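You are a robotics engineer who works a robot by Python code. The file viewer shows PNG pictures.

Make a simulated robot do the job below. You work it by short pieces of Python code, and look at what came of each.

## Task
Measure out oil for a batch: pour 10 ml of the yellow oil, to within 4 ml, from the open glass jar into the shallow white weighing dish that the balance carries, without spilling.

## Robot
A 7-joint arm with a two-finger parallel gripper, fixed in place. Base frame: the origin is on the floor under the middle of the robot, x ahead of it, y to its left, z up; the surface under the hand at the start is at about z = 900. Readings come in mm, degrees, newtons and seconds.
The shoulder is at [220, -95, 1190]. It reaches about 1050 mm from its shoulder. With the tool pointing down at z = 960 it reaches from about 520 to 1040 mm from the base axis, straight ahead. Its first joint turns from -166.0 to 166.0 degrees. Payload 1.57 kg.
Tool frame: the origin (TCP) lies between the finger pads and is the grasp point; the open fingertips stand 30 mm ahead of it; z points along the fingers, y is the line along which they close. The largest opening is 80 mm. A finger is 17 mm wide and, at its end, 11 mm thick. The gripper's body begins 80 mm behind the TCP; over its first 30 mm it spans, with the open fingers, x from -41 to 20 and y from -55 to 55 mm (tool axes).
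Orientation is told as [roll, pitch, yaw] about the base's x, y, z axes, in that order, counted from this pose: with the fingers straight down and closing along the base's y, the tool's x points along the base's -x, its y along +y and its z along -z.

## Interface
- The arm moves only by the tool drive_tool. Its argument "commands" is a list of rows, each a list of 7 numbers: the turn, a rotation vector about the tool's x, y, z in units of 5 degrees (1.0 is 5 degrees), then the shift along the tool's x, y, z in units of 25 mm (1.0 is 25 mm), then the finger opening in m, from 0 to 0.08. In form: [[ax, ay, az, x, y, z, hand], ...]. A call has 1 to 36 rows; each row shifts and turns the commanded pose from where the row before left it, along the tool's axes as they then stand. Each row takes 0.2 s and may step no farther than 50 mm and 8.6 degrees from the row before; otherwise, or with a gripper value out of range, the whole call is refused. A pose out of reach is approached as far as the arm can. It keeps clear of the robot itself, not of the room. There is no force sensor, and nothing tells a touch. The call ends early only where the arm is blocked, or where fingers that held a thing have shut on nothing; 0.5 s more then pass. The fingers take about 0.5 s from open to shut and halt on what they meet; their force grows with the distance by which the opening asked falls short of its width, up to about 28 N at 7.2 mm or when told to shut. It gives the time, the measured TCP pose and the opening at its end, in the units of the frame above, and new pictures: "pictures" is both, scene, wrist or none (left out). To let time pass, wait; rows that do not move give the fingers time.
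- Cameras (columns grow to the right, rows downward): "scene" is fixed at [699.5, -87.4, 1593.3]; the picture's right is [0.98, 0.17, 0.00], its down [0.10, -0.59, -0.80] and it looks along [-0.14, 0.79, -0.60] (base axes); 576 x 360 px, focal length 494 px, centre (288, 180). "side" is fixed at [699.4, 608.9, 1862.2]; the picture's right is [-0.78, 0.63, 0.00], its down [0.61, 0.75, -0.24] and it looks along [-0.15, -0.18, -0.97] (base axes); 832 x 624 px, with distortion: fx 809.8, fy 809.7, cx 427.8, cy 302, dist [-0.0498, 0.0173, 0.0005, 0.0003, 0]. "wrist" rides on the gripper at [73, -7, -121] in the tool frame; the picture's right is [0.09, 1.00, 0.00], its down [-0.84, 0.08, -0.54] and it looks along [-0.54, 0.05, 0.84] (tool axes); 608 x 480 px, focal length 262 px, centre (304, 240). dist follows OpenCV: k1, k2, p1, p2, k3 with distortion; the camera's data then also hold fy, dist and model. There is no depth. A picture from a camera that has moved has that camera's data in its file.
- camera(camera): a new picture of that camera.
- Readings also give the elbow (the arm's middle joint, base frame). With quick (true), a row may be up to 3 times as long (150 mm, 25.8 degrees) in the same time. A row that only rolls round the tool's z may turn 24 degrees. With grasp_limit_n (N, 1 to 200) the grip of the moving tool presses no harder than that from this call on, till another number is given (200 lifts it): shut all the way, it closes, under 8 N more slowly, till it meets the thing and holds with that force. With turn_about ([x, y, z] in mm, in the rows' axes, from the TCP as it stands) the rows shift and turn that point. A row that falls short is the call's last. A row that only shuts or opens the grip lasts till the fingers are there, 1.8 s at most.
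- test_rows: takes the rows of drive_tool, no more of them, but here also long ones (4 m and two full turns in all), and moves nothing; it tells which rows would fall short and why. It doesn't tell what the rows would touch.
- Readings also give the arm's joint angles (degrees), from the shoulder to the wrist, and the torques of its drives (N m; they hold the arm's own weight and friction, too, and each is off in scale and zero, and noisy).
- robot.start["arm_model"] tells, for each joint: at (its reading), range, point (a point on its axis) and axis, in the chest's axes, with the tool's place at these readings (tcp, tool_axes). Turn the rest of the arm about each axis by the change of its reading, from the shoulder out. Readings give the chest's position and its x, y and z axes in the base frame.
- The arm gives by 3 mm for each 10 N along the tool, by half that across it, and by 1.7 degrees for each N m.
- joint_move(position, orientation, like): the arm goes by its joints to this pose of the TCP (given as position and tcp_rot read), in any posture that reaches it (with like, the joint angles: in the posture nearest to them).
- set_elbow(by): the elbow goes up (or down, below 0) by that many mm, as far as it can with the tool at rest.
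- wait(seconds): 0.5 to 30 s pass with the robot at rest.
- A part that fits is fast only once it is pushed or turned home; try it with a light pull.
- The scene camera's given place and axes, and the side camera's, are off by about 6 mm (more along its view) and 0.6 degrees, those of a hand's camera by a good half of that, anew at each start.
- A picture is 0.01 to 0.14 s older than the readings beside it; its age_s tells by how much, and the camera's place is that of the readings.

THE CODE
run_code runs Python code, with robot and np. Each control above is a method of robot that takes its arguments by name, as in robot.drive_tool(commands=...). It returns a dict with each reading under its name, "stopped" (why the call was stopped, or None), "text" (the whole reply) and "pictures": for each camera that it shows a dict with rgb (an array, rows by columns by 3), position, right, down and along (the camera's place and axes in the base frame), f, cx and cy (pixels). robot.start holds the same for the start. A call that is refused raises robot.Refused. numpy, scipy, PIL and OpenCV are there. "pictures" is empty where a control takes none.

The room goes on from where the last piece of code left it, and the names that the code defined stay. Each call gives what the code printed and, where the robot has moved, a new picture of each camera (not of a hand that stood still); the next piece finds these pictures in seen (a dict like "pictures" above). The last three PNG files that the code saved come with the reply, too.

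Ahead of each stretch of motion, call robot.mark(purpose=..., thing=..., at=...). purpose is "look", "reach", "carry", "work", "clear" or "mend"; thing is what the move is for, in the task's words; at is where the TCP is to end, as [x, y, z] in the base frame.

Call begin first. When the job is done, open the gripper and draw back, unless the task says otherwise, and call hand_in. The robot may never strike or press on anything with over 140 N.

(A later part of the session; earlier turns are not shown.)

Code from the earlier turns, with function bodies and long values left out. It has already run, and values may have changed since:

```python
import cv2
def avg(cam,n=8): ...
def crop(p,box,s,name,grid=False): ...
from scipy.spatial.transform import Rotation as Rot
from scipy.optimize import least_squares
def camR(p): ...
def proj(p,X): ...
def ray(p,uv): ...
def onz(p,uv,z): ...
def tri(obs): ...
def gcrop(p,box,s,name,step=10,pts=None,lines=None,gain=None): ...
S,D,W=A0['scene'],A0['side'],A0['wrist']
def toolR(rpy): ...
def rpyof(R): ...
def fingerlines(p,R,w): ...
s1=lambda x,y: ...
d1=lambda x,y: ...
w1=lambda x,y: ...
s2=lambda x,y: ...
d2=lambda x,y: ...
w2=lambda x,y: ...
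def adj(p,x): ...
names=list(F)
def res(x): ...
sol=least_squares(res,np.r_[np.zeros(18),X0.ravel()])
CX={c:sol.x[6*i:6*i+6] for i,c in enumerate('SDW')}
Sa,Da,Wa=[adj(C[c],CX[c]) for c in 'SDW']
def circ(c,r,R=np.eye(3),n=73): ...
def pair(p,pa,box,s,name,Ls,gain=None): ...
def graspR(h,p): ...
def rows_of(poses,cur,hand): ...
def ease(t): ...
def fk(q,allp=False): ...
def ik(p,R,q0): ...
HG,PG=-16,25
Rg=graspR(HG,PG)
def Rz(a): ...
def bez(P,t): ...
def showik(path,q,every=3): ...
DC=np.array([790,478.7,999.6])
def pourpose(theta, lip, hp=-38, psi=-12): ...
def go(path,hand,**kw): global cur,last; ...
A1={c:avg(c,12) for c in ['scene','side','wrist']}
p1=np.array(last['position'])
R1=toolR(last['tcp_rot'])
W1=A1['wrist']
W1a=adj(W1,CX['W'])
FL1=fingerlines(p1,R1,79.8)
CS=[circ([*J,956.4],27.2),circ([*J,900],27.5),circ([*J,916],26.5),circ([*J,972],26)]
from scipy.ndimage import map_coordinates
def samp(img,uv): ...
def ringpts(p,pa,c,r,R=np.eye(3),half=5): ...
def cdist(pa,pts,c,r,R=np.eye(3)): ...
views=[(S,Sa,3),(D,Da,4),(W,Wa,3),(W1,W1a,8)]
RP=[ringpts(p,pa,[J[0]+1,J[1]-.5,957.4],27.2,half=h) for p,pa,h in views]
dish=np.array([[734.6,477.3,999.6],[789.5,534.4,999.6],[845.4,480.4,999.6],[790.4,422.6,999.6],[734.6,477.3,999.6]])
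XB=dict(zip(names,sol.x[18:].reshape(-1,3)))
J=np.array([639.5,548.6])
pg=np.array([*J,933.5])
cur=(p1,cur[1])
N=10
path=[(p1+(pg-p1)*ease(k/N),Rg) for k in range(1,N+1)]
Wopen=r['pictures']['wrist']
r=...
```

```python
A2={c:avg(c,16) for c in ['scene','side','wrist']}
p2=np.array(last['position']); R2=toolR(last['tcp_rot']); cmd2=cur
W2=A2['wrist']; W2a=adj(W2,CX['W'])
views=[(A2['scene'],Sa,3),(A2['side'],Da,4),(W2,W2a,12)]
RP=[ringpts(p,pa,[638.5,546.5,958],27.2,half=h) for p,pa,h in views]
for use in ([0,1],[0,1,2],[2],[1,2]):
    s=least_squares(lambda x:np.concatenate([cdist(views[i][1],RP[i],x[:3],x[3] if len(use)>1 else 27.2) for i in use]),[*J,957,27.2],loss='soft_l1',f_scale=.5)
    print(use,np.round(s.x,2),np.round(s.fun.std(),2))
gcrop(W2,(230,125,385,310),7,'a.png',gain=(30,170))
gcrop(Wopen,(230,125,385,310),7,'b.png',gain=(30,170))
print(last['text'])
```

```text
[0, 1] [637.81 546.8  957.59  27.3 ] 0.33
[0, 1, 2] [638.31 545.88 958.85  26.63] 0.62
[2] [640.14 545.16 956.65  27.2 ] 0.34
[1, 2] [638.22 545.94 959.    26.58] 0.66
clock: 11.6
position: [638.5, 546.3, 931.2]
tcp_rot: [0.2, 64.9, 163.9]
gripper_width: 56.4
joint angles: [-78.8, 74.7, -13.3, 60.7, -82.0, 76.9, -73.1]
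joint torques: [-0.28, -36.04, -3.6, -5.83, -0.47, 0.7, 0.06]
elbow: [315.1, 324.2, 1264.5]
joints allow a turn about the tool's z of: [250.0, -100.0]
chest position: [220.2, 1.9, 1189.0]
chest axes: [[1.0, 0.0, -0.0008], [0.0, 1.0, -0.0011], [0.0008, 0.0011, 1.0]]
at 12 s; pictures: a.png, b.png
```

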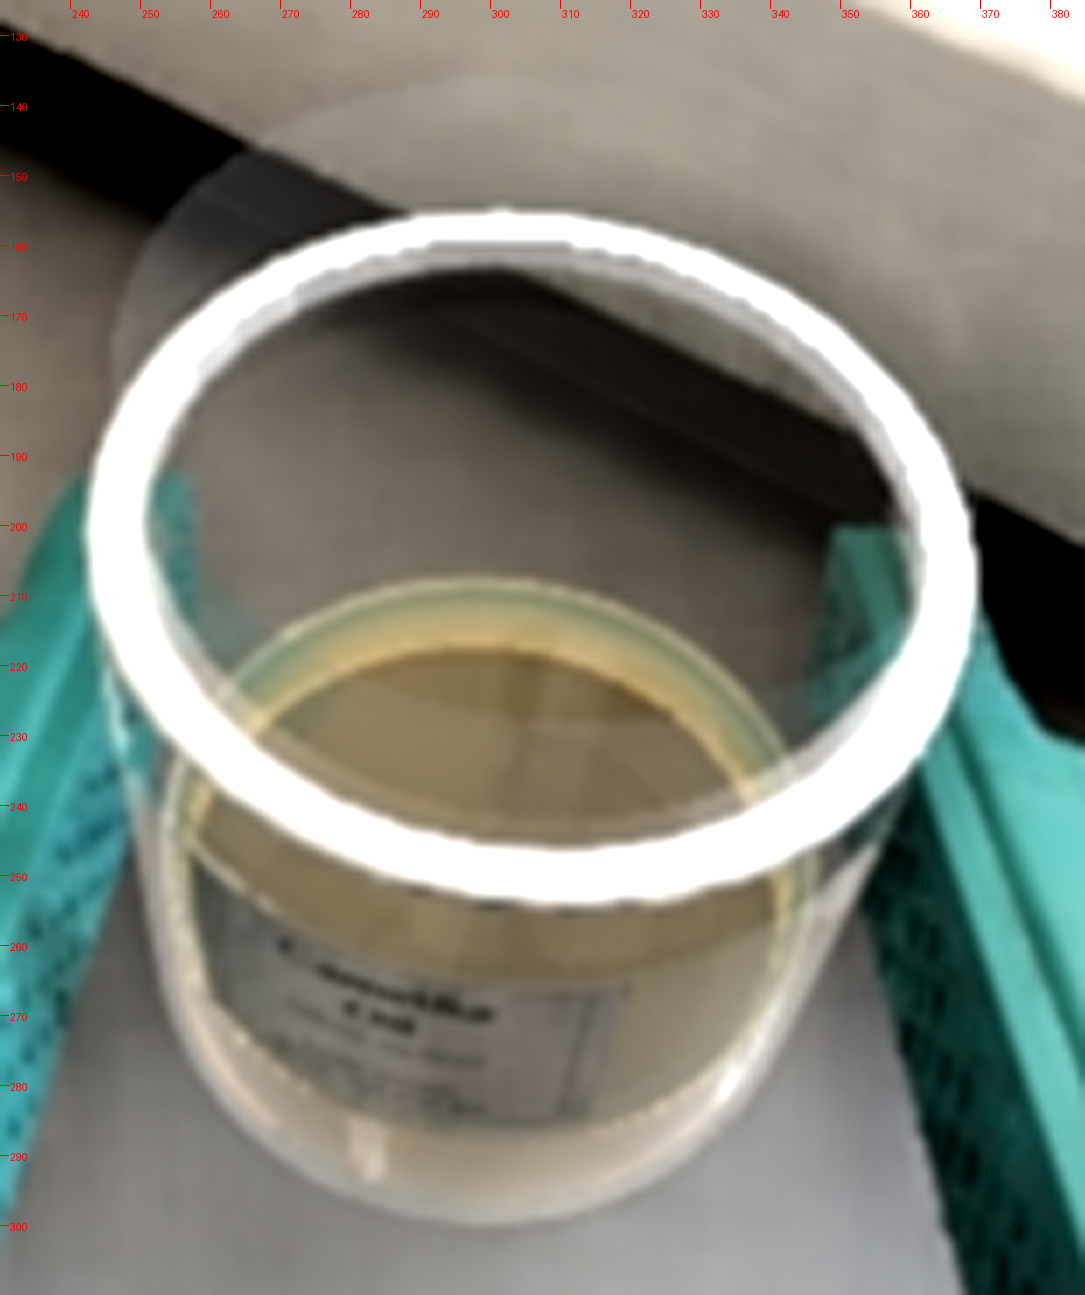

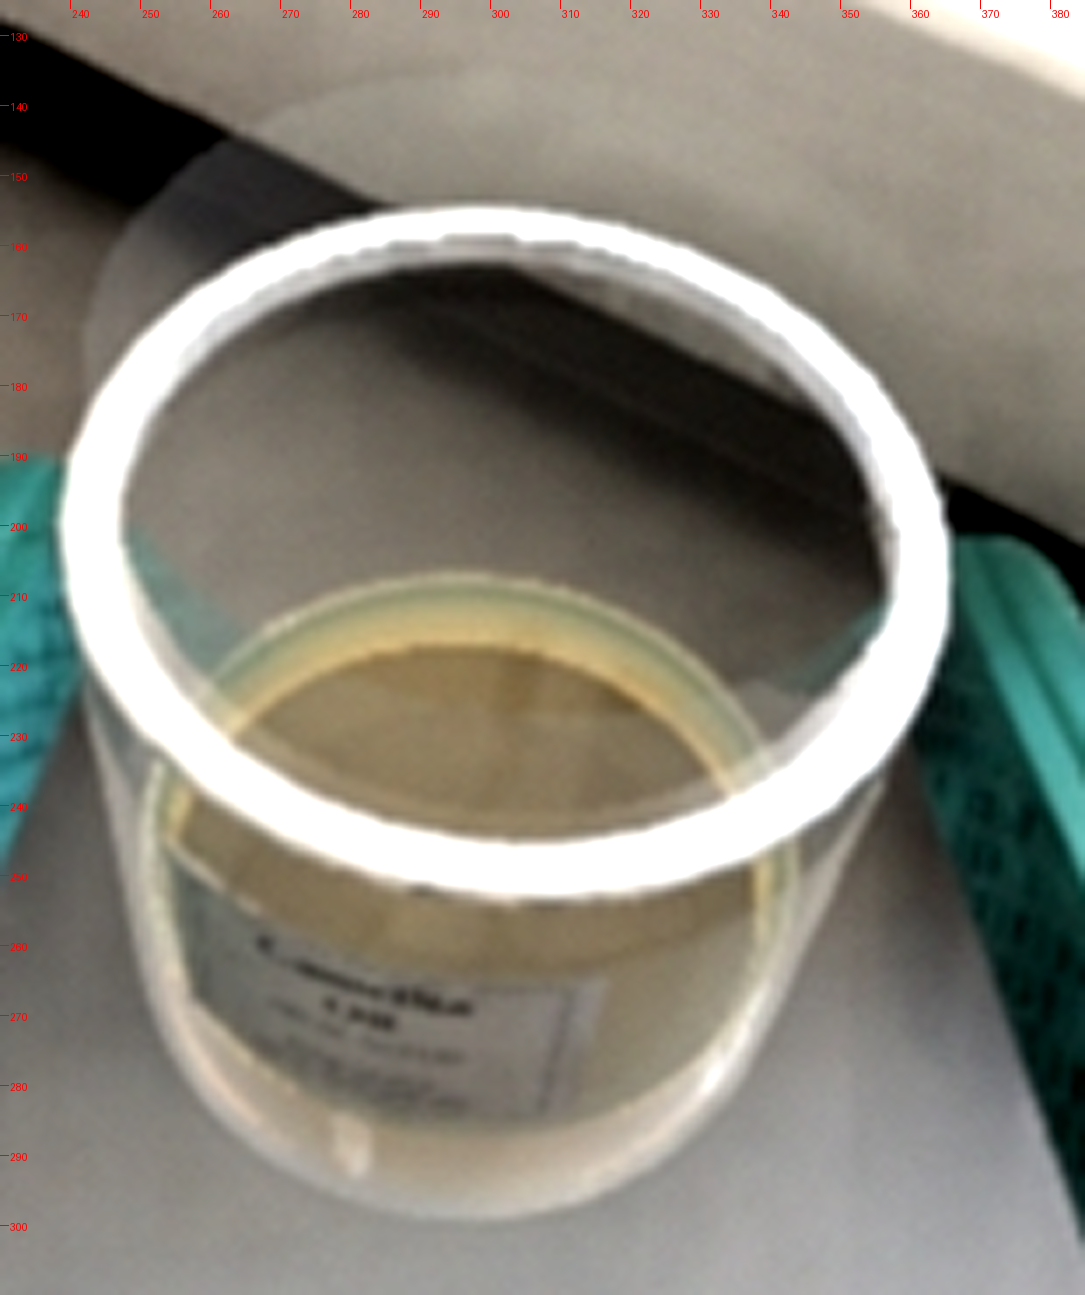

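```python
def cv(L,box=(230,125),s=7): return np.array(L,float)/s+box
surf=cv([(480,576),(400,585),(320,612),(240,667),(167,800),(560,582),(640,610),(719,666),(784,746),(818,880),(500,1137),(600,1122),(680,1085),(740,1028),(790,960),(300,1083),(240,1030),(400,1122)])
floor=cv([(480,647),(400,657),(330,685),(270,730),(560,653),(640,682),(700,728),(745,785),(775,890),(192,860)])
bot=cv([(490,1225),(350,1198),(250,1135),(180,1040),(600,1205),(700,1140)])
rim=cv([(490,75),(400,85),(250,150),(160,230),(112,340),(960,330)])
rimin=cv([(600,720),(450,705),(800,690),(210,590),(900,620)])
AX=np.array([640.14,545.16])
fits={}
for n,P_,z0 in (('surf',surf,916),('floor',floor,903),('bot',bot,901),('rim',rim,972),('rimin',rimin,972),('rimall',np.r_[rim,rimin],972)):
    s=least_squares(lambda x:cdist(W2a,P_,[*AX,x[0]],x[1]),[z0,26]); fits[n]=s.x
    print(n,np.round(s.x,2),np.round(s.fun,1))
s=least_squares(lambda x:cdist(W2a,surf,x,fits['surf'][1]),[*AX,916]); print(np.round(s.x,2),np.round(s.fun,1))
pair(W2,W2a,(230,125,385,310),6,'a.png',[circ([*AX,fits[n][0]],fits[n][1]) for n in ('surf','floor','bot','rim','rimin')],(30,170))
g=W2['f32'].mean(2); hp=cv2.GaussianBlur(g,(0,0),0.8); gx=cv2.Sobel(hp,-1,1,0);gy=cv2.Sobel(hp,-1,0,1)
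gcrop({'f32':np.dstack([np.hypot(gx,gy)]*3)},(230,125,385,310),7,'b.png',gain=(0,25))
gcrop(W2,(230,125,385,310),7,'c.png',gain=(100,230))
```

```text
surf [916.78  27.32] [-0.1 -0.2 -0.1  0.1  0.4  0.4  0.3 -0.1  0.   0.5  0.2 -0.1 -0.5 -1.5
 -0.8  0.9  0.5  0.2]
floor [908.21  25.78] [-0.3 -0.6 -0.8 -1.1  0.4  0.9  0.7  0.6 -0.1  0.3]
bot [900.63  28.84] [ 0.   0.1  0.4  0.7 -0.2 -1.1]
rim [970.91  25.91] [ 0.5  0.6 -0.3  0.1  0.7 -1.4]
rimin [971.16  26.39] [-0.5 -0.2  0.6  0.8 -0.7]
rimall [970.67  26.1 ] [ 0.7  0.7 -0.3 -0.1  0.3 -1.5 -0.7 -0.3  0.7  1.  -0.4]
[640.14 545.44 916.91] [-0.2 -0.4 -0.4 -0.3 -0.1  0.4  0.4  0.1  0.4  0.9  0.2  0.  -0.3 -1.2
 -0.4  0.7  0.2  0. ]
at 12 s; pictures: a.png, b.png, c.png
```

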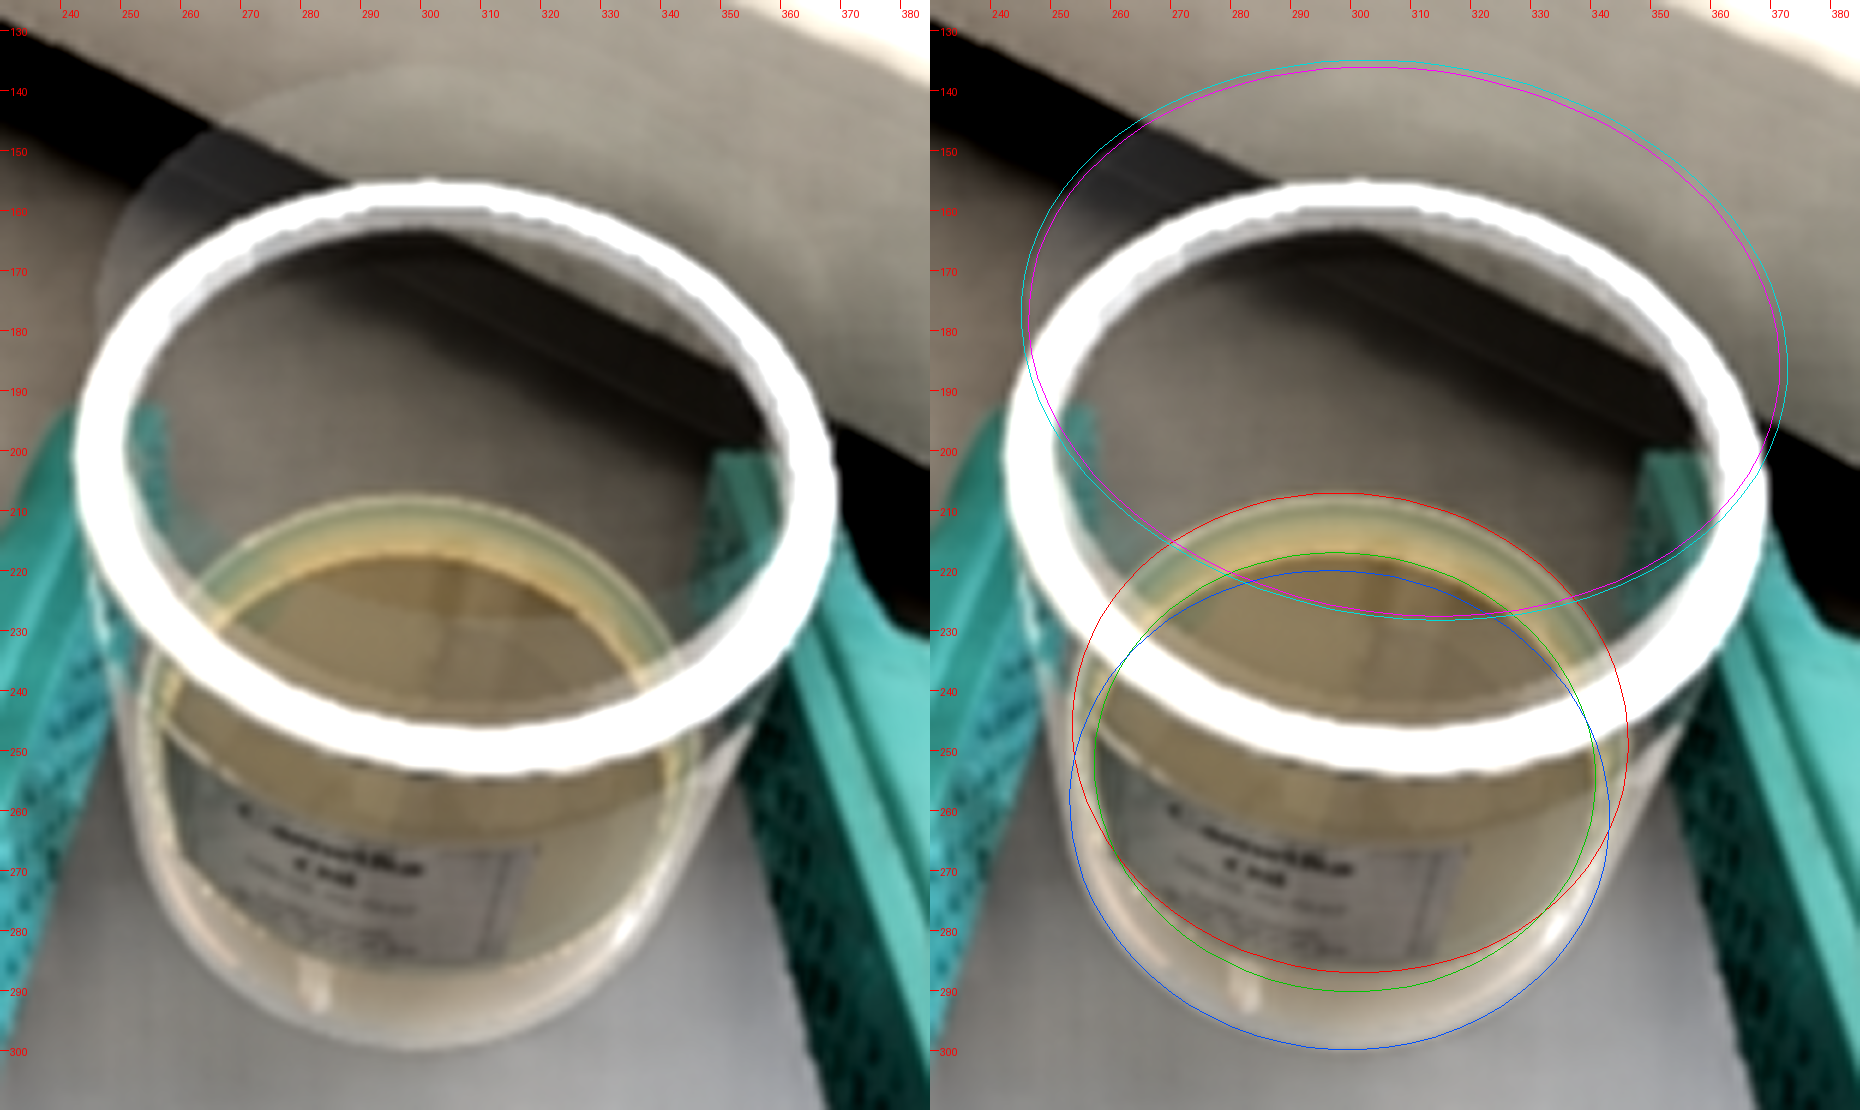

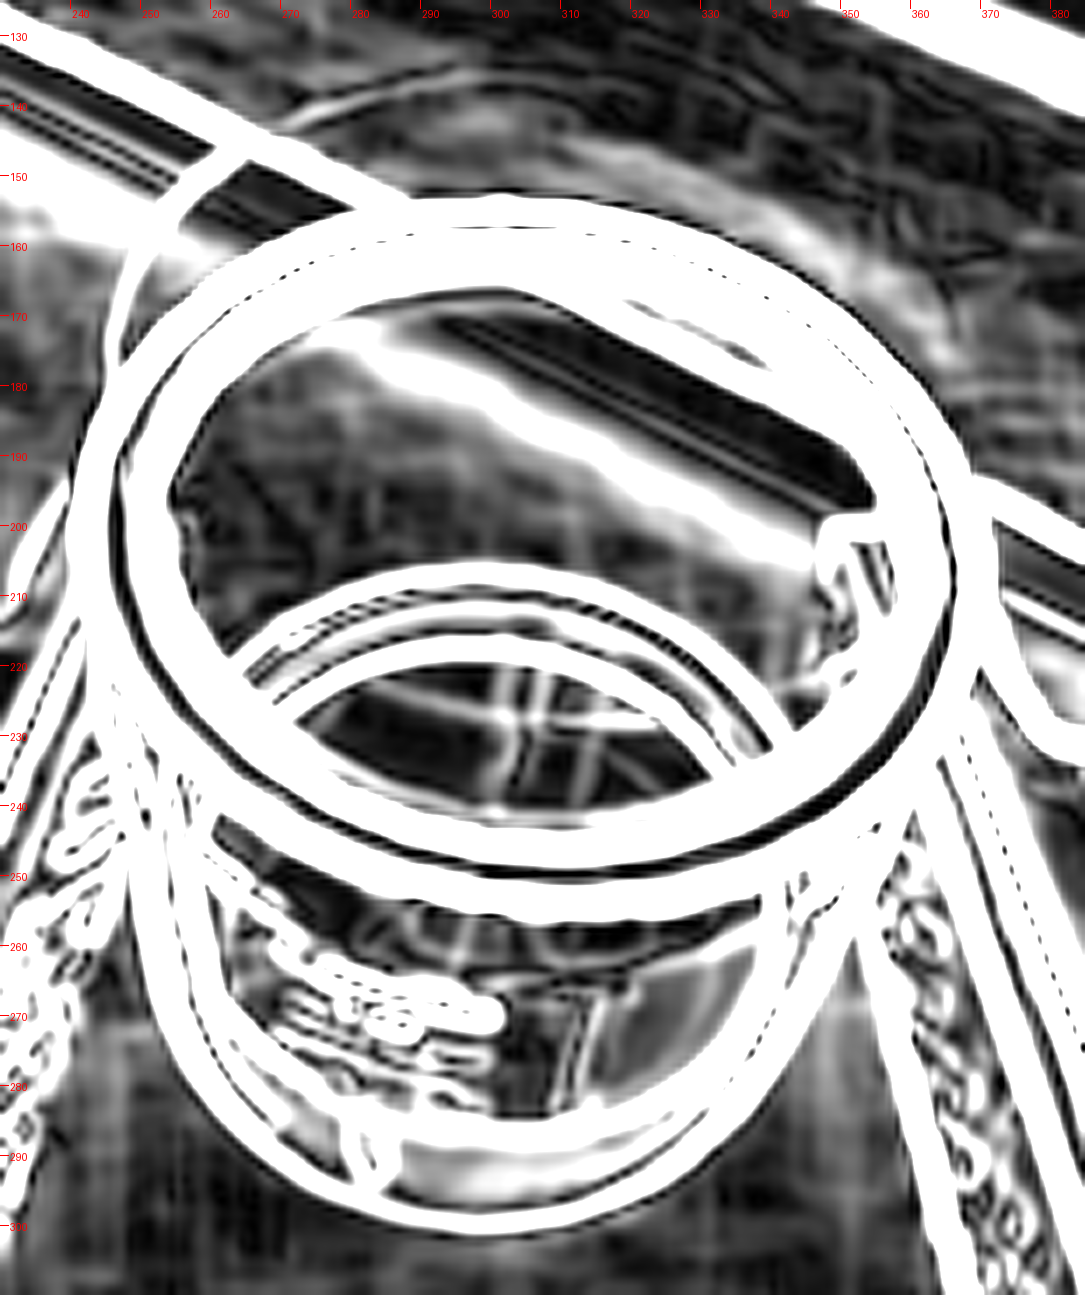

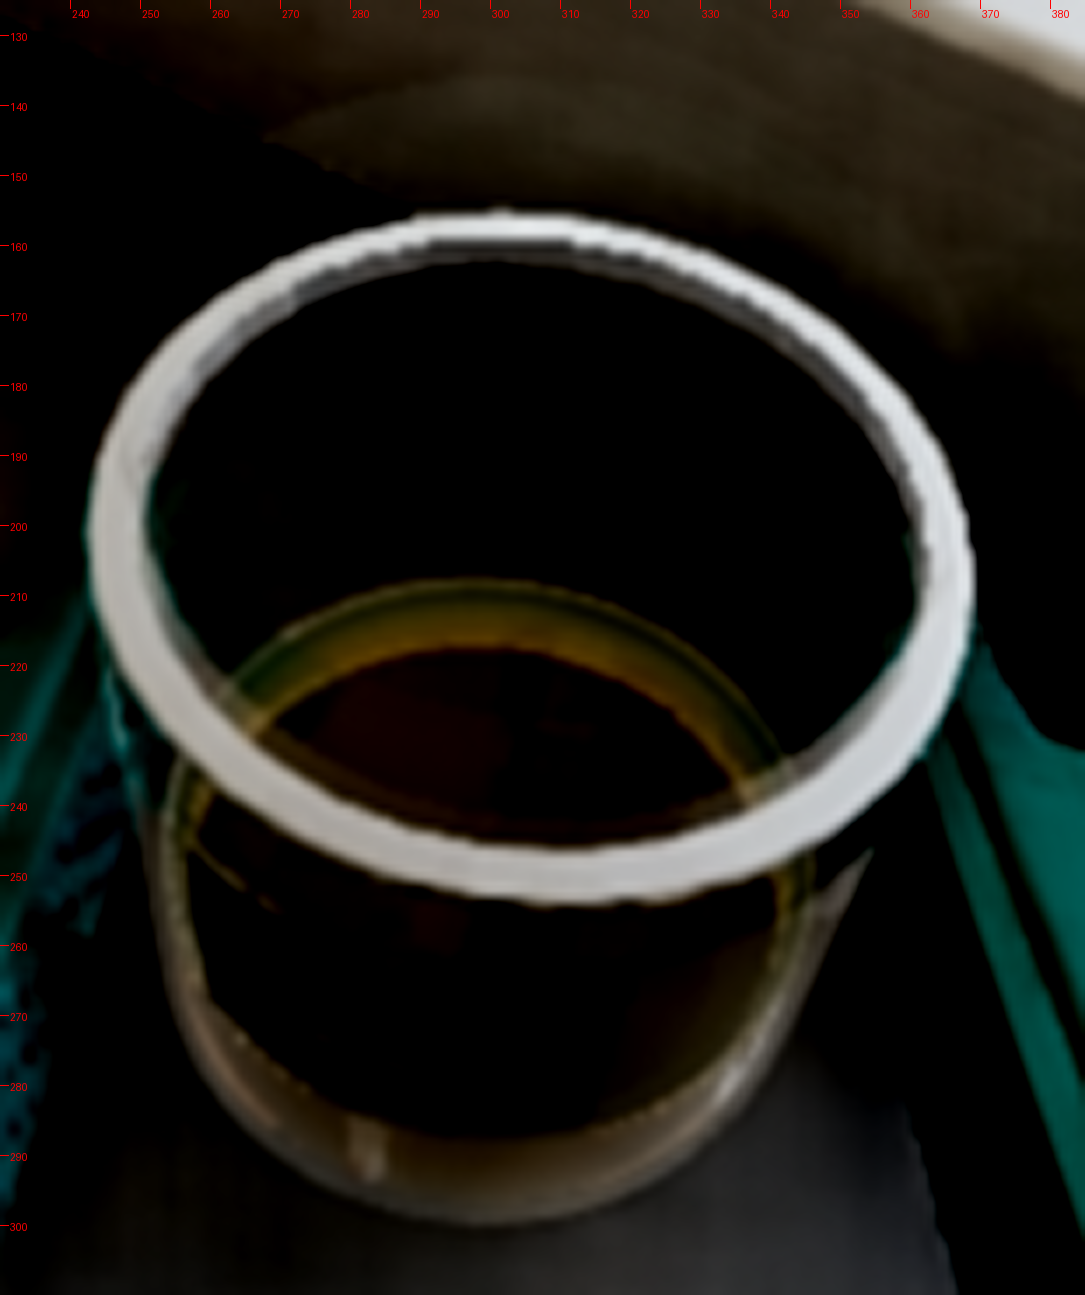

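```python
def prof(zf=904.5,rb=27.2,rn=24.0,zs0=952,zs1=957,zr=971):
    z=np.linspace(zf,zr,400); r=np.interp(z,[zf,zf+2,zs0,zs1,zr],[rb-1.5,rb,rb,rn,rn]); return z,r
def vol(theta,h,pr):
    # h: height of the surface above the inner lip (mm)
    z,r=pr; t=np.radians(theta)
    H=z[-1]*np.cos(t)-r[-1]*np.sin(t)+h
    x0=np.clip((z*np.cos(t)-H)/np.sin(t)/r,-1,1)
    return np.trapezoid(r*r*(np.arccos(x0)-x0*np.sqrt(1-x0*x0)),z)/1000
for zf in (903,904.5,906):
    pr=prof(zf); z,r_=pr; V0=np.trapezoid(np.pi*r_**2*(z<916.8),z)/1000
    print(zf,round(V0,1),[(t,round(vol(t,0,pr),1)) for t in range(68,88,2)])
print([(t,round(vol(t,1,prof())-vol(t,0,prof()),1)) for t in (72,76,80)])
# jar in the tool frame
Jc=np.array([639.0,545.9]) ; JT=R2.T@(np.array([*Jc,0])-p2); JR=R2.T   # jar frame: origin on axis at z=0, base axes at grasp
PSI=-10; HP=-40
a=np.radians(HG+PSI); dj=np.array([np.cos(a),np.sin(a),0]); axj=np.array([-dj[1],dj[0],0])
LIP=25*dj+np.array([0,0,972.])
def jar2tool(o,Rj):
    R=Rj@JR.T; return o-R@JT,R
def pourpose(theta,lip,f=1):
    Rj=Rz(f*(HP-(HG+PSI)))@Rot.from_rotvec(axj*np.radians(theta)).as_matrix()
    return jar2tool(lip-Rj@LIP,Rj)
up=np.array([np.cos(np.radians(HP)),np.sin(np.radians(HP)),0])
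jarpts=np.concatenate([circ([0,0,z],29.3 if z<960 else 26,n=36) for z in (900,908,916,924,932,940,948,954,959,965,972)])
toolpts=np.concatenate([jarpts@JR.T+JT]+[np.array([[x,y,z] for x in (-8.5,8.5) for y in (-40,-28,28,40) for z in (30,15,0)]+[[x,y,z] for x in (-41,20) for y in (-55,0,55) for z in (-80,-110)])])
ue=np.array([np.cos(np.radians(45.3)),np.sin(np.radians(45.3)),0]); ve=np.array([ue[1],-ue[0],0])
def boxd(P,c,h):
    q=np.abs(np.c_[(P-c)@ue,(P-c)@ve,(P-c)[:,2]])-h; return (np.linalg.norm(np.maximum(q,0),axis=1)+np.minimum(q.max(1),0)).min()
def clear(p,R):
    P=p+toolpts@R.T
    return round(boxd(P,DC-[0,0,12],np.array([43,43,12])),1),round(boxd(P,np.array([*DC[:2],932])-25*ue,np.array([125,99,33])),1),round(boxd(P,np.array([*DC[:2],970]),np.array([67,67,6])),1)
for th in (60,66,70,74,80):
    print(th,[ (b,hh,clear(*pourpose(th,DC-b*up+[0,0,hh]))[0]) for b in (0,8) for hh in (20,26,32)])
```

```text
903 31.6 [(68, np.float64(42.0)), (70, np.float64(37.3)), (72, np.float64(32.9)), (74, np.float64(28.6)), (76, np.float64(24.5)), (78, np.float64(20.6)), (80, np.float64(17.0)), (82, np.float64(13.6)), (84, np.float64(10.4)), (86, np.float64(7.5))]
904.5 28.2 [(68, np.float64(40.0)), (70, np.float64(35.6)), (72, np.float64(31.3)), (74, np.float64(27.2)), (76, np.float64(23.4)), (78, np.float64(19.7)), (80, np.float64(16.2)), (82, np.float64(13.0)), (84, np.float64(10.0)), (86, np.float64(7.2))]
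906 24.9 [(68, np.float64(38.1)), (70, np.float64(33.8)), (72, np.float64(29.8)), (74, np.float64(25.9)), (76, np.float64(22.2)), (78, np.float64(18.7)), (80, np.float64(15.4)), (82, np.float64(12.4)), (84, np.float64(9.5)), (86, np.float64(6.9))]
[(72, np.float64(3.0)), (76, np.float64(2.8)), (80, np.float64(2.5))]
60 [(0, 20, np.float64(-10.0)), (0, 26, np.float64(-6.2)), (0, 32, np.float64(-0.8)), (8, 20, np.float64(-4.0)), (8, 26, np.float64(-4.0)), (8, 32, np.float64(-0.8))]
66 [(0, 20, np.float64(-7.0)), (0, 26, np.float64(-3.1)), (0, 32, np.float64(2.9)), (8, 20, np.float64(-0.8)), (8, 26, np.float64(-0.8)), (8, 32, np.float64(2.9))]
70 [(0, 20, np.float64(-5.8)), (0, 26, np.float64(-0.4)), (0, 32, np.float64(5.6)), (8, 20, np.float64(1.1)), (8, 26, np.float64(1.1)), (8, 32, np.float64(5.7))]
74 [(0, 20, np.float64(-3.6)), (0, 26, np.float64(2.4)), (0, 32, np.float64(8.4)), (8, 20, np.float64(2.9)), (8, 26, np.float64(3.7)), (8, 32, np.float64(8.8))]
80 [(0, 20, np.float64(0.8)), (0, 26, np.float64(6.8)), (0, 32, np.float64(12.8)), (8, 20, np.float64(5.2)), (8, 26, np.float64(8.5)), (8, 32, np.float64(13.8))]
at 12 s; pictures: none, as the robot has not moved
```

```python
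PSI=-6; HP=-40
a=np.radians(HG+PSI); dj=np.array([np.cos(a),np.sin(a),0]); axj=np.array([-dj[1],dj[0],0])
LIP=25*dj+np.array([0,0,972.])
def lipat(th): return DC-7*up+np.array([0,0,np.interp(th,[60,65,70,75,80,90],[42,37,33,29,26,24])])
def pp_(th): return pourpose(th,lipat(th))
print([(th,clear(*pp_(th))[0]) for th in (60,65,70,75,80,85)])
def carry(N,th1,pstart):
    pe,Re=pp_(th1); out=[]
    for k in range(1,N+1):
        s=ease(k/N); f=ease(np.clip((k/N-0.2)/0.8,0,1))
        p=bez([pstart,pstart+[0,0,85],pstart+[15,-7,122],pe-25*up+[0,0,14],pe],s)
        out.append((p,pourpose(th1*f,lipat(th1),f)[1]))
    return out
path=carry(30,65,p2)
for k,(p,R) in enumerate(path):
    if k%2: print(k,np.round(p),[float(v) for v in clear(p,R)])
q=showik(path+[pp_(t) for t in (70,75,80,85)],last['joint angles'],5)
print(robot.test_rows(commands=rows_of(path+[pp_(t) for t in (70,75,80,85,90)],(p2,R2),0.0))['text'])
```

```text
[(60, np.float64(11.3)), (65, np.float64(9.5)), (70, np.float64(8.9)), (75, np.float64(8.9)), (80, np.float64(10.2)), (85, np.float64(13.3))]
1 [639. 546. 935.] [84.4, 10.1, 55.1]
3 [639. 546. 947.] [82.2, 9.9, 48.8]
5 [640. 546. 964.] [76.0, 9.0, 42.9]
7 [642. 545. 982.] [71.9, 13.5, 40.4]
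9 [ 647.  544. 1001.] [67.9, 17.3, 40.3]
11 [ 655.  542. 1018.] [62.0, 24.0, 43.1]
13 [ 667.  539. 1031.] [55.2, 30.0, 43.0]
15 [ 681.  536. 1041.] [47.1, 35.4, 42.6]
17 [ 697.  532. 1047.] [38.2, 39.2, 39.6]
19 [ 713.  528. 1049.] [29.4, 40.8, 35.8]
21 [ 727.  524. 1049.] [22.1, 40.7, 32.6]
23 [ 737.  520. 1047.] [16.8, 39.8, 29.9]
25 [ 744.  517. 1045.] [12.9, 38.6, 28.1]
27 [ 747.  515. 1043.] [10.4, 37.6, 26.9]
29 [ 748.  514. 1043.] [9.5, 37.3, 26.5]
4 [-79.  73. -13.  62. -82.  77. -75.] 0.0 tcp [639. 546. 955.] wrist [ 443.  603. 1050.] 746 elbow [ 312.  322. 1282.]
9 [-76.  67. -11.  63. -79.  77. -79.] 0.0 tcp [ 647.  544. 1001.] wrist [ 461.  602. 1113.] 741 elbow [ 324.  307. 1324.]
14 [-67.  62.  -3.  60. -69.  77. -89.] 0.0 tcp [ 674.  538. 1037.] wrist [ 526.  592. 1197.] 752 elbow [ 375.  275. 1361.]
19 [ -55.   61.    7.   52.  -56.   79. -101.] 0.0 tcp [ 713.  528. 1049.] wrist [ 625.  562. 1253.] 774 elbow [ 443.  238. 1363.]
24 [ -46.   64.   15.   45.  -46.   81. -108.] 0.0 tcp [ 741.  519. 1046.] wrist [ 707.  520. 1268.] 788 elbow [ 494.  206. 1348.]
29 [ -42.   64.   19.   45.  -41.   80. -109.] 0.0 tcp [ 748.  514. 1043.] wrist [ 736.  498. 1267.] 790 elbow [ 513.  190. 1342.]
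33 [ -33.   68.   30.   42.  -31.   83. -118.] 0.0 tcp [ 752.  511. 1047.] wrist [ 798.  446. 1257.] 794 elbow [ 555.  151. 1322.]
every row is in reach
at 12 s; pictures: scene, wrist, side
```

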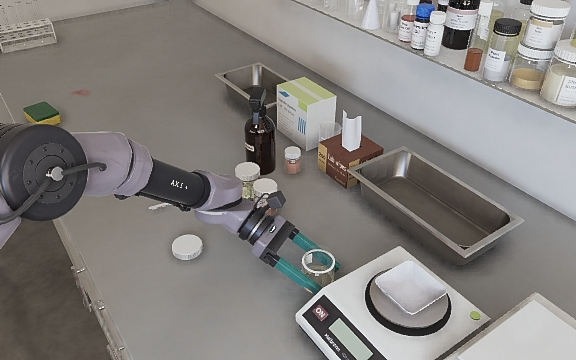

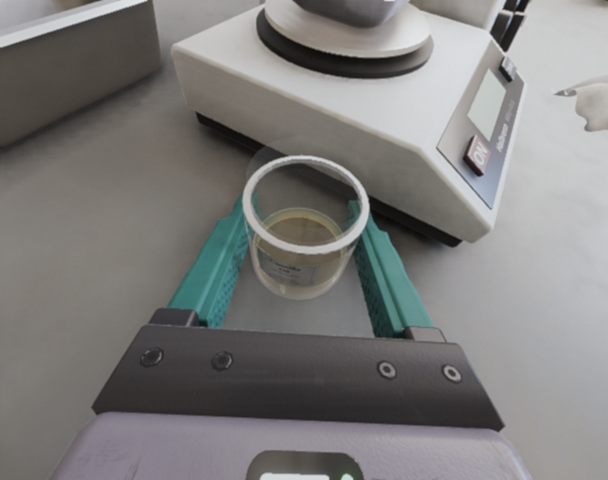

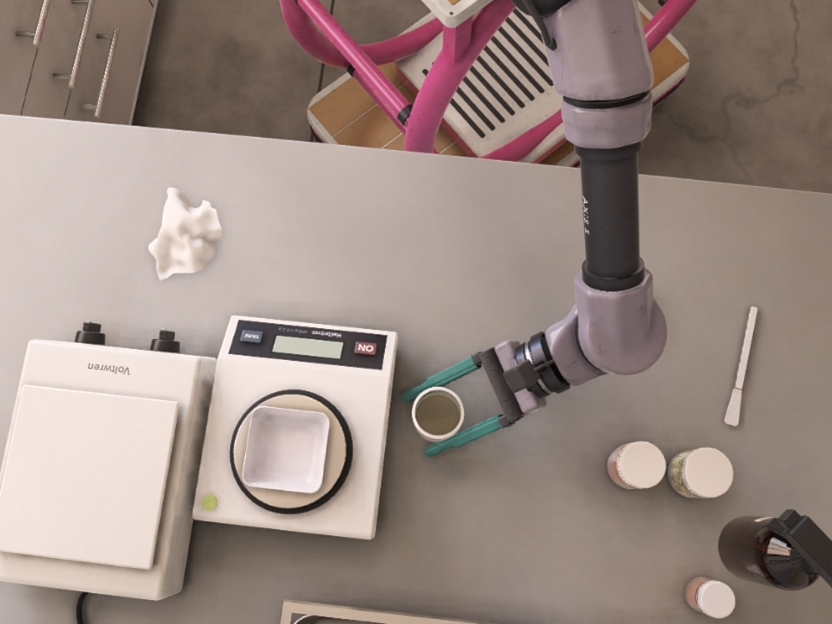

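```python
path=carry(30,64,p2)
path=[(p+np.array([0,0,2.0])*ease((k+1)/30),R) for k,(p,R) in enumerate(path)]
cur=(p2,R2)
robot.mark(purpose='carry',thing='open glass jar of yellow oil, to the weighing dish',at=[float(v) for v in path[-1][0]])
r=go(path,0.0)
def jarpose(r):
    p=np.array(r['position']); R=toolR(r['tcp_rot']); Rj=R@JR; o=p+R@JT
    return o,Rj,np.degrees(np.arccos(Rj[2,2]))
o,Rj,th=jarpose(r); print('tilt',th,'lip',o+Rj@LIP-DC,clear(np.array(r['position']),toolR(r['tcp_rot'])))
```

```text
t 17.9 stopped None pos [749.1, 514.9, 1043.6] err [ 1.   0.8 -1.1] roterr [-0.15  0.14  0.1 ] w 56.4 q [-43.1, 64.3, 17.4, 44.3, -40.9, 80.8, -109.4]
tilt 64.00708205353806 lip [-4.28510056  5.31888093 38.85924592] (np.float64(10.8), np.float64(38.0), np.float64(27.2))
at 18 s; pictures: scene, wrist, side
```

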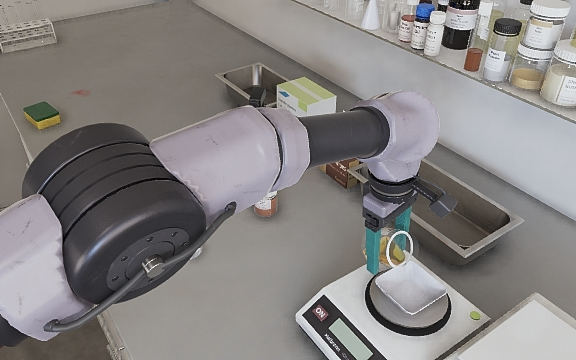

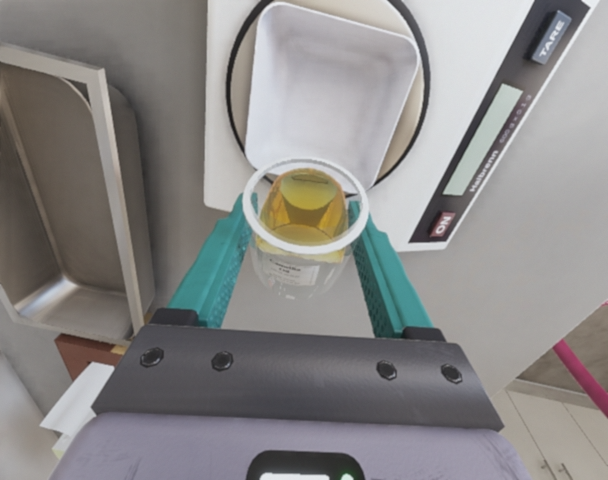

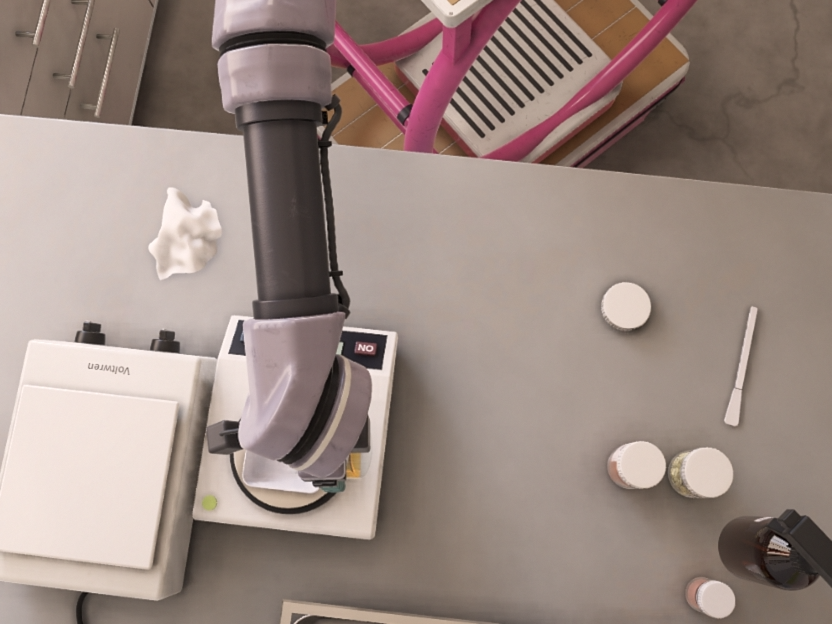

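```python
JTw=R2.T@(np.array([*AX,0])-p2)   # jar axis as the wrist camera sees it
def snap(n=12):
    A={c:avg(c,n if c=='wrist' else 3) for c in ['scene','wrist']}
    A['r']=last; A['Wa']=adj(A['wrist'],CX['W'])
    # use camera-fixed jar pose (more digits than tcp_rot)
    Rc=camR(A['Wa']).T@camR(W2a); U,_,Vt=np.linalg.svd(Rc); Rc=U@Vt
    A['Rj']=Rc; A['o']=A['Wa']['position']+Rc@(np.array([*AX,0])-W2a['position']); A['th']=np.degrees(np.arccos(Rc[2,2]))
    return A
def outline(A,h,pr):
    z,r=pr; Rj=A['Rj']; g=Rj[2]; t=np.radians(A['th']); d=-g[:2]/np.linalg.norm(g[:2]); e=np.array([-d[1],d[0]])
    H=z[-1]*np.cos(t)-r[-1]*np.sin(t)+h; x=(z*np.cos(t)-H)/np.sin(t); m=np.abs(x)<r; y=np.sqrt(r[m]**2-x[m]**2)
    L=np.c_[x[m,None]*d+y[:,None]*e,z[m]]; Rr=np.c_[x[m,None]*d-y[:,None]*e,z[m]]
    Q=np.r_[L,Rr[::-1],L[:1]]; return A['o']+Q@Rj.T
from scipy.optimize import brentq
def hfor(th,V,pr): return brentq(lambda h:vol(th,h,pr)-V,-60,40)
A3=snap(); print(A3['th'])
def jc(A,z,r): return A['o']+circ([0,0,z],r)@A['Rj'].T
pr=prof()
Ls=[outline(A3,hfor(A3['th'],28.2,pr),pr),jc(A3,956.65,27.2),jc(A3,971,26),jc(A3,904.5,26.5)]
pair(A3['wrist'],A3['Wa'],(230,125,385,310),6,'a.png',Ls,(40,230))
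lip=A3['o']+A3['Rj']@LIP
fall=np.array([lip,[lip[0],lip[1],977]])
gcrop(A3['wrist'],(210,0,440,260),4,'b.png',20,lines=[proj(A3['Wa'],dish),proj(A3['Wa'],fall)])
pair(A3['scene'],Sa,(350,210,460,330),8,'c.png',[Ls[0],Ls[1],Ls[2],fall])
```

```text
63.95193002022346
at 19 s; pictures: a.png, b.png, c.png
```

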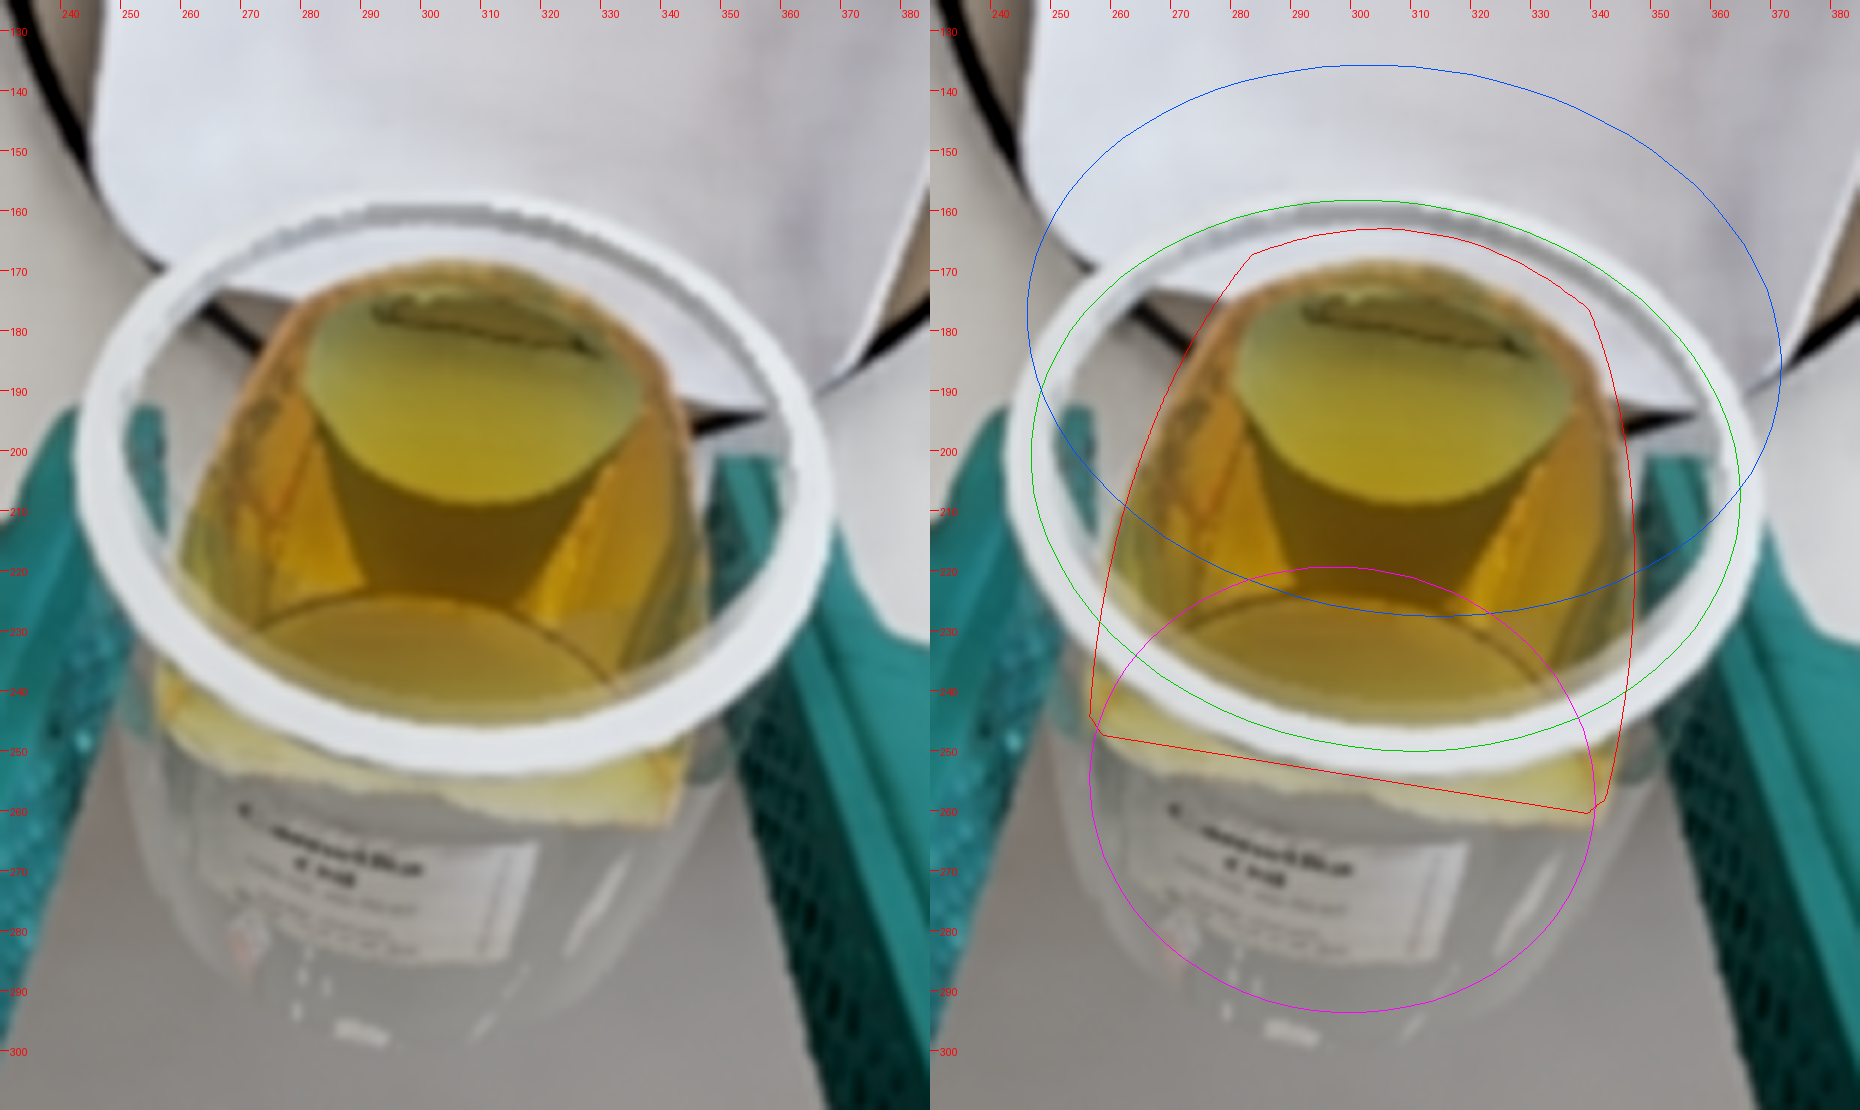

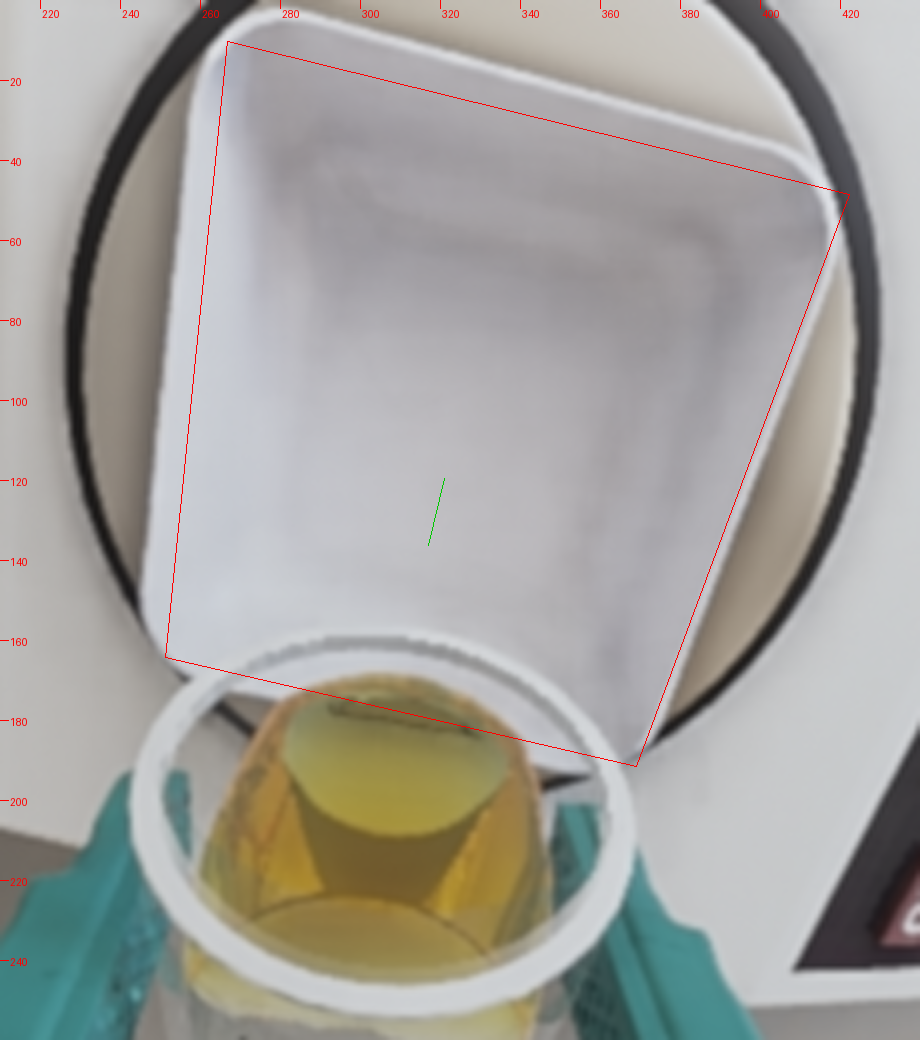

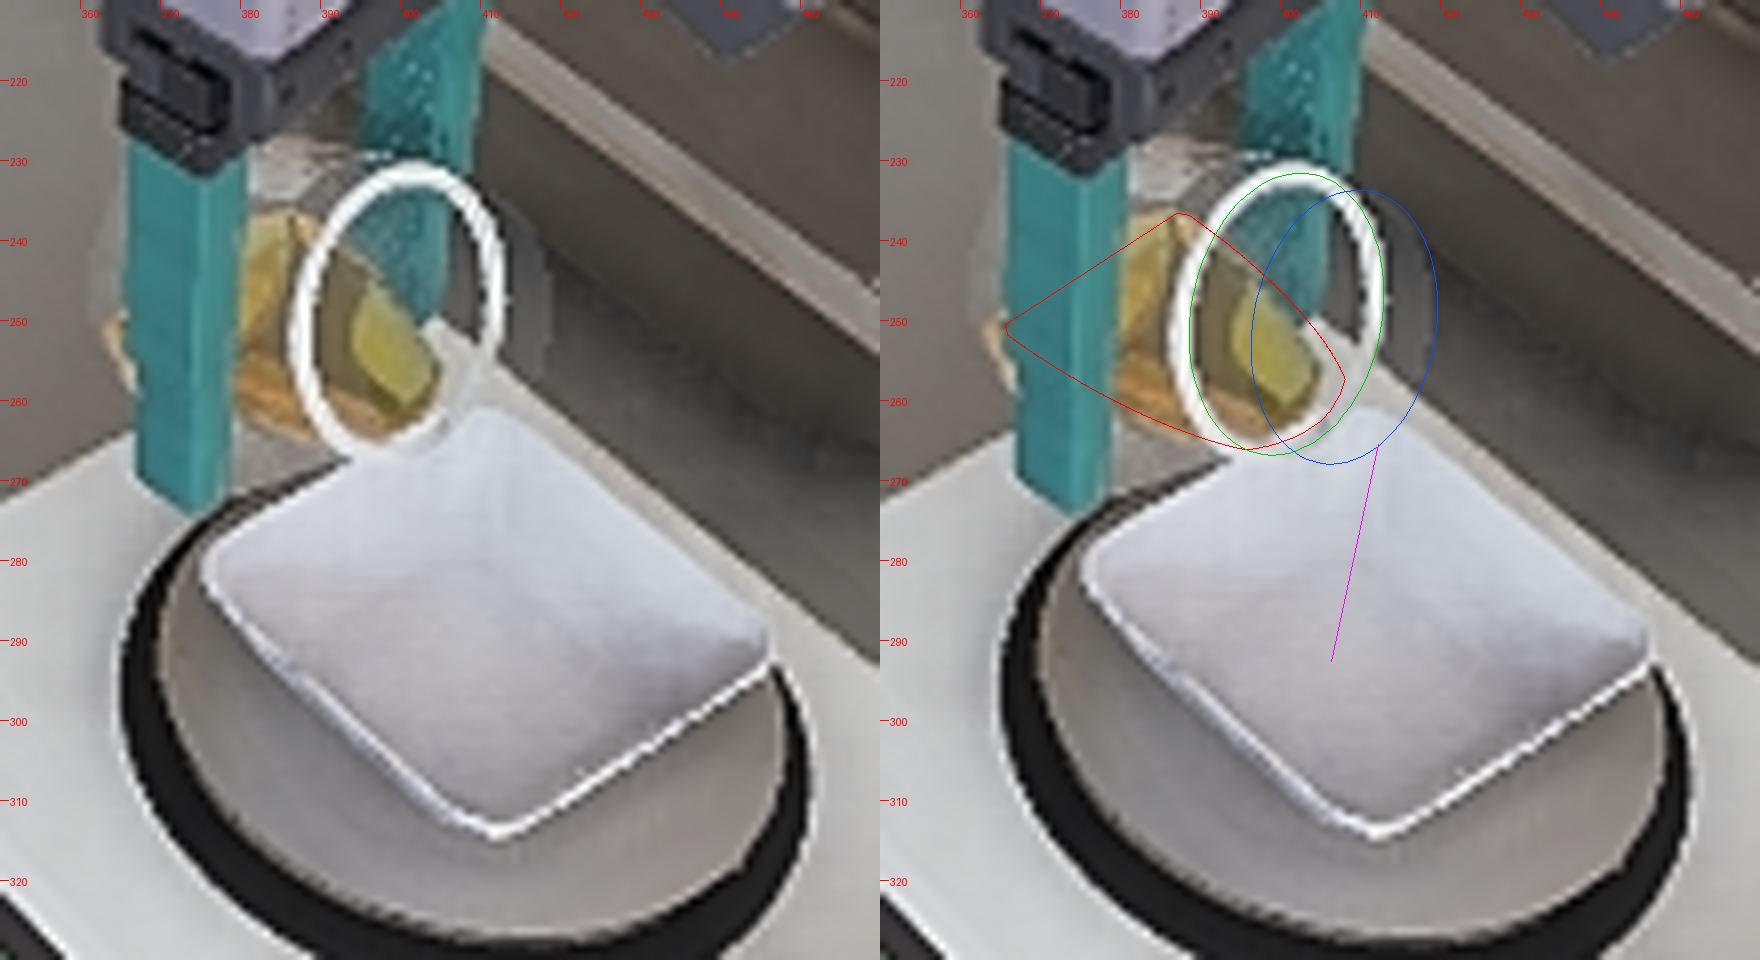

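```python
OP=cv([(450,258),(400,262),(350,277),(305,298),(500,265),(560,287),(620,325),(665,365),(270,350),(240,410),(205,490),(180,560),(155,680),(160,735),(685,420),(700,500),(708,590),(690,750),(200,760),(300,780),(430,790),(520,818),(660,828)],s=6)
def pdist(pts,uv):
    a=uv[:-1];b=uv[1:];d=b-a; t=np.clip(((pts[:,None]-a)*d).sum(2)/((d*d).sum(1)+1e-9),0,1)
    D_=np.linalg.norm(pts[:,None]-(a+t[...,None]*d),axis=2).min(1)
    sg=np.array([-1 if cv2.pointPolygonTest(uv.astype(np.float32),(float(x),float(y)),False)>0 else 1 for x,y in pts]); return D_*sg
def vup(pr,zl):
    z,r=pr; c=np.r_[0,np.cumsum(np.pi*(r[1:]**2+r[:-1]**2)/2*np.diff(z))]/1000; return np.interp(zl,z,c)
for rn in (23.5,24,24.5):
    def f(x):
        pr=prof(x[0],x[1],rn,x[2],x[3]); V=vup(pr,916.8)
        return pdist(OP,proj(A3['Wa'],outline(A3,hfor(A3['th'],V,pr),pr)))
    s=least_squares(f,[904,27.2,948,955],diff_step=1e-4); pr=prof(s.x[0],s.x[1],rn,s.x[2],s.x[3]); V0=vup(pr,916.8)
    print(rn,np.round(s.x,2),s.fun.std().round(2),V0,'onset',brentq(lambda t:vol(t,0,pr)-V0,50,89),'10ml',brentq(lambda t:vol(t,0,pr)-V0+10,50,89))
    if rn==24: PR=pr; VV=V0; PX=s.x
pair(A3['wrist'],A3['Wa'],(230,125,385,310),6,'a.png',[outline(A3,hfor(A3['th'],VV,PR),PR),jc(A3,PR[0][0],PR[1][0])],(40,230))
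```

```text
23.5 [903.6   26.66 947.02 953.18] 1.13 29.213037417374412 onset 72.93448944610607 10ml 78.12528706558003
24 [904.    26.8  946.97 952.23] 1.59 28.63939803801353 onset 72.66723787367064 10ml 77.91269011751073
24.5 [904.25  26.94 946.84 951.42] 2.17 28.36566437711395 onset 72.32081247329802 10ml 77.5824748903233
at 19 s; pictures: a.png
```

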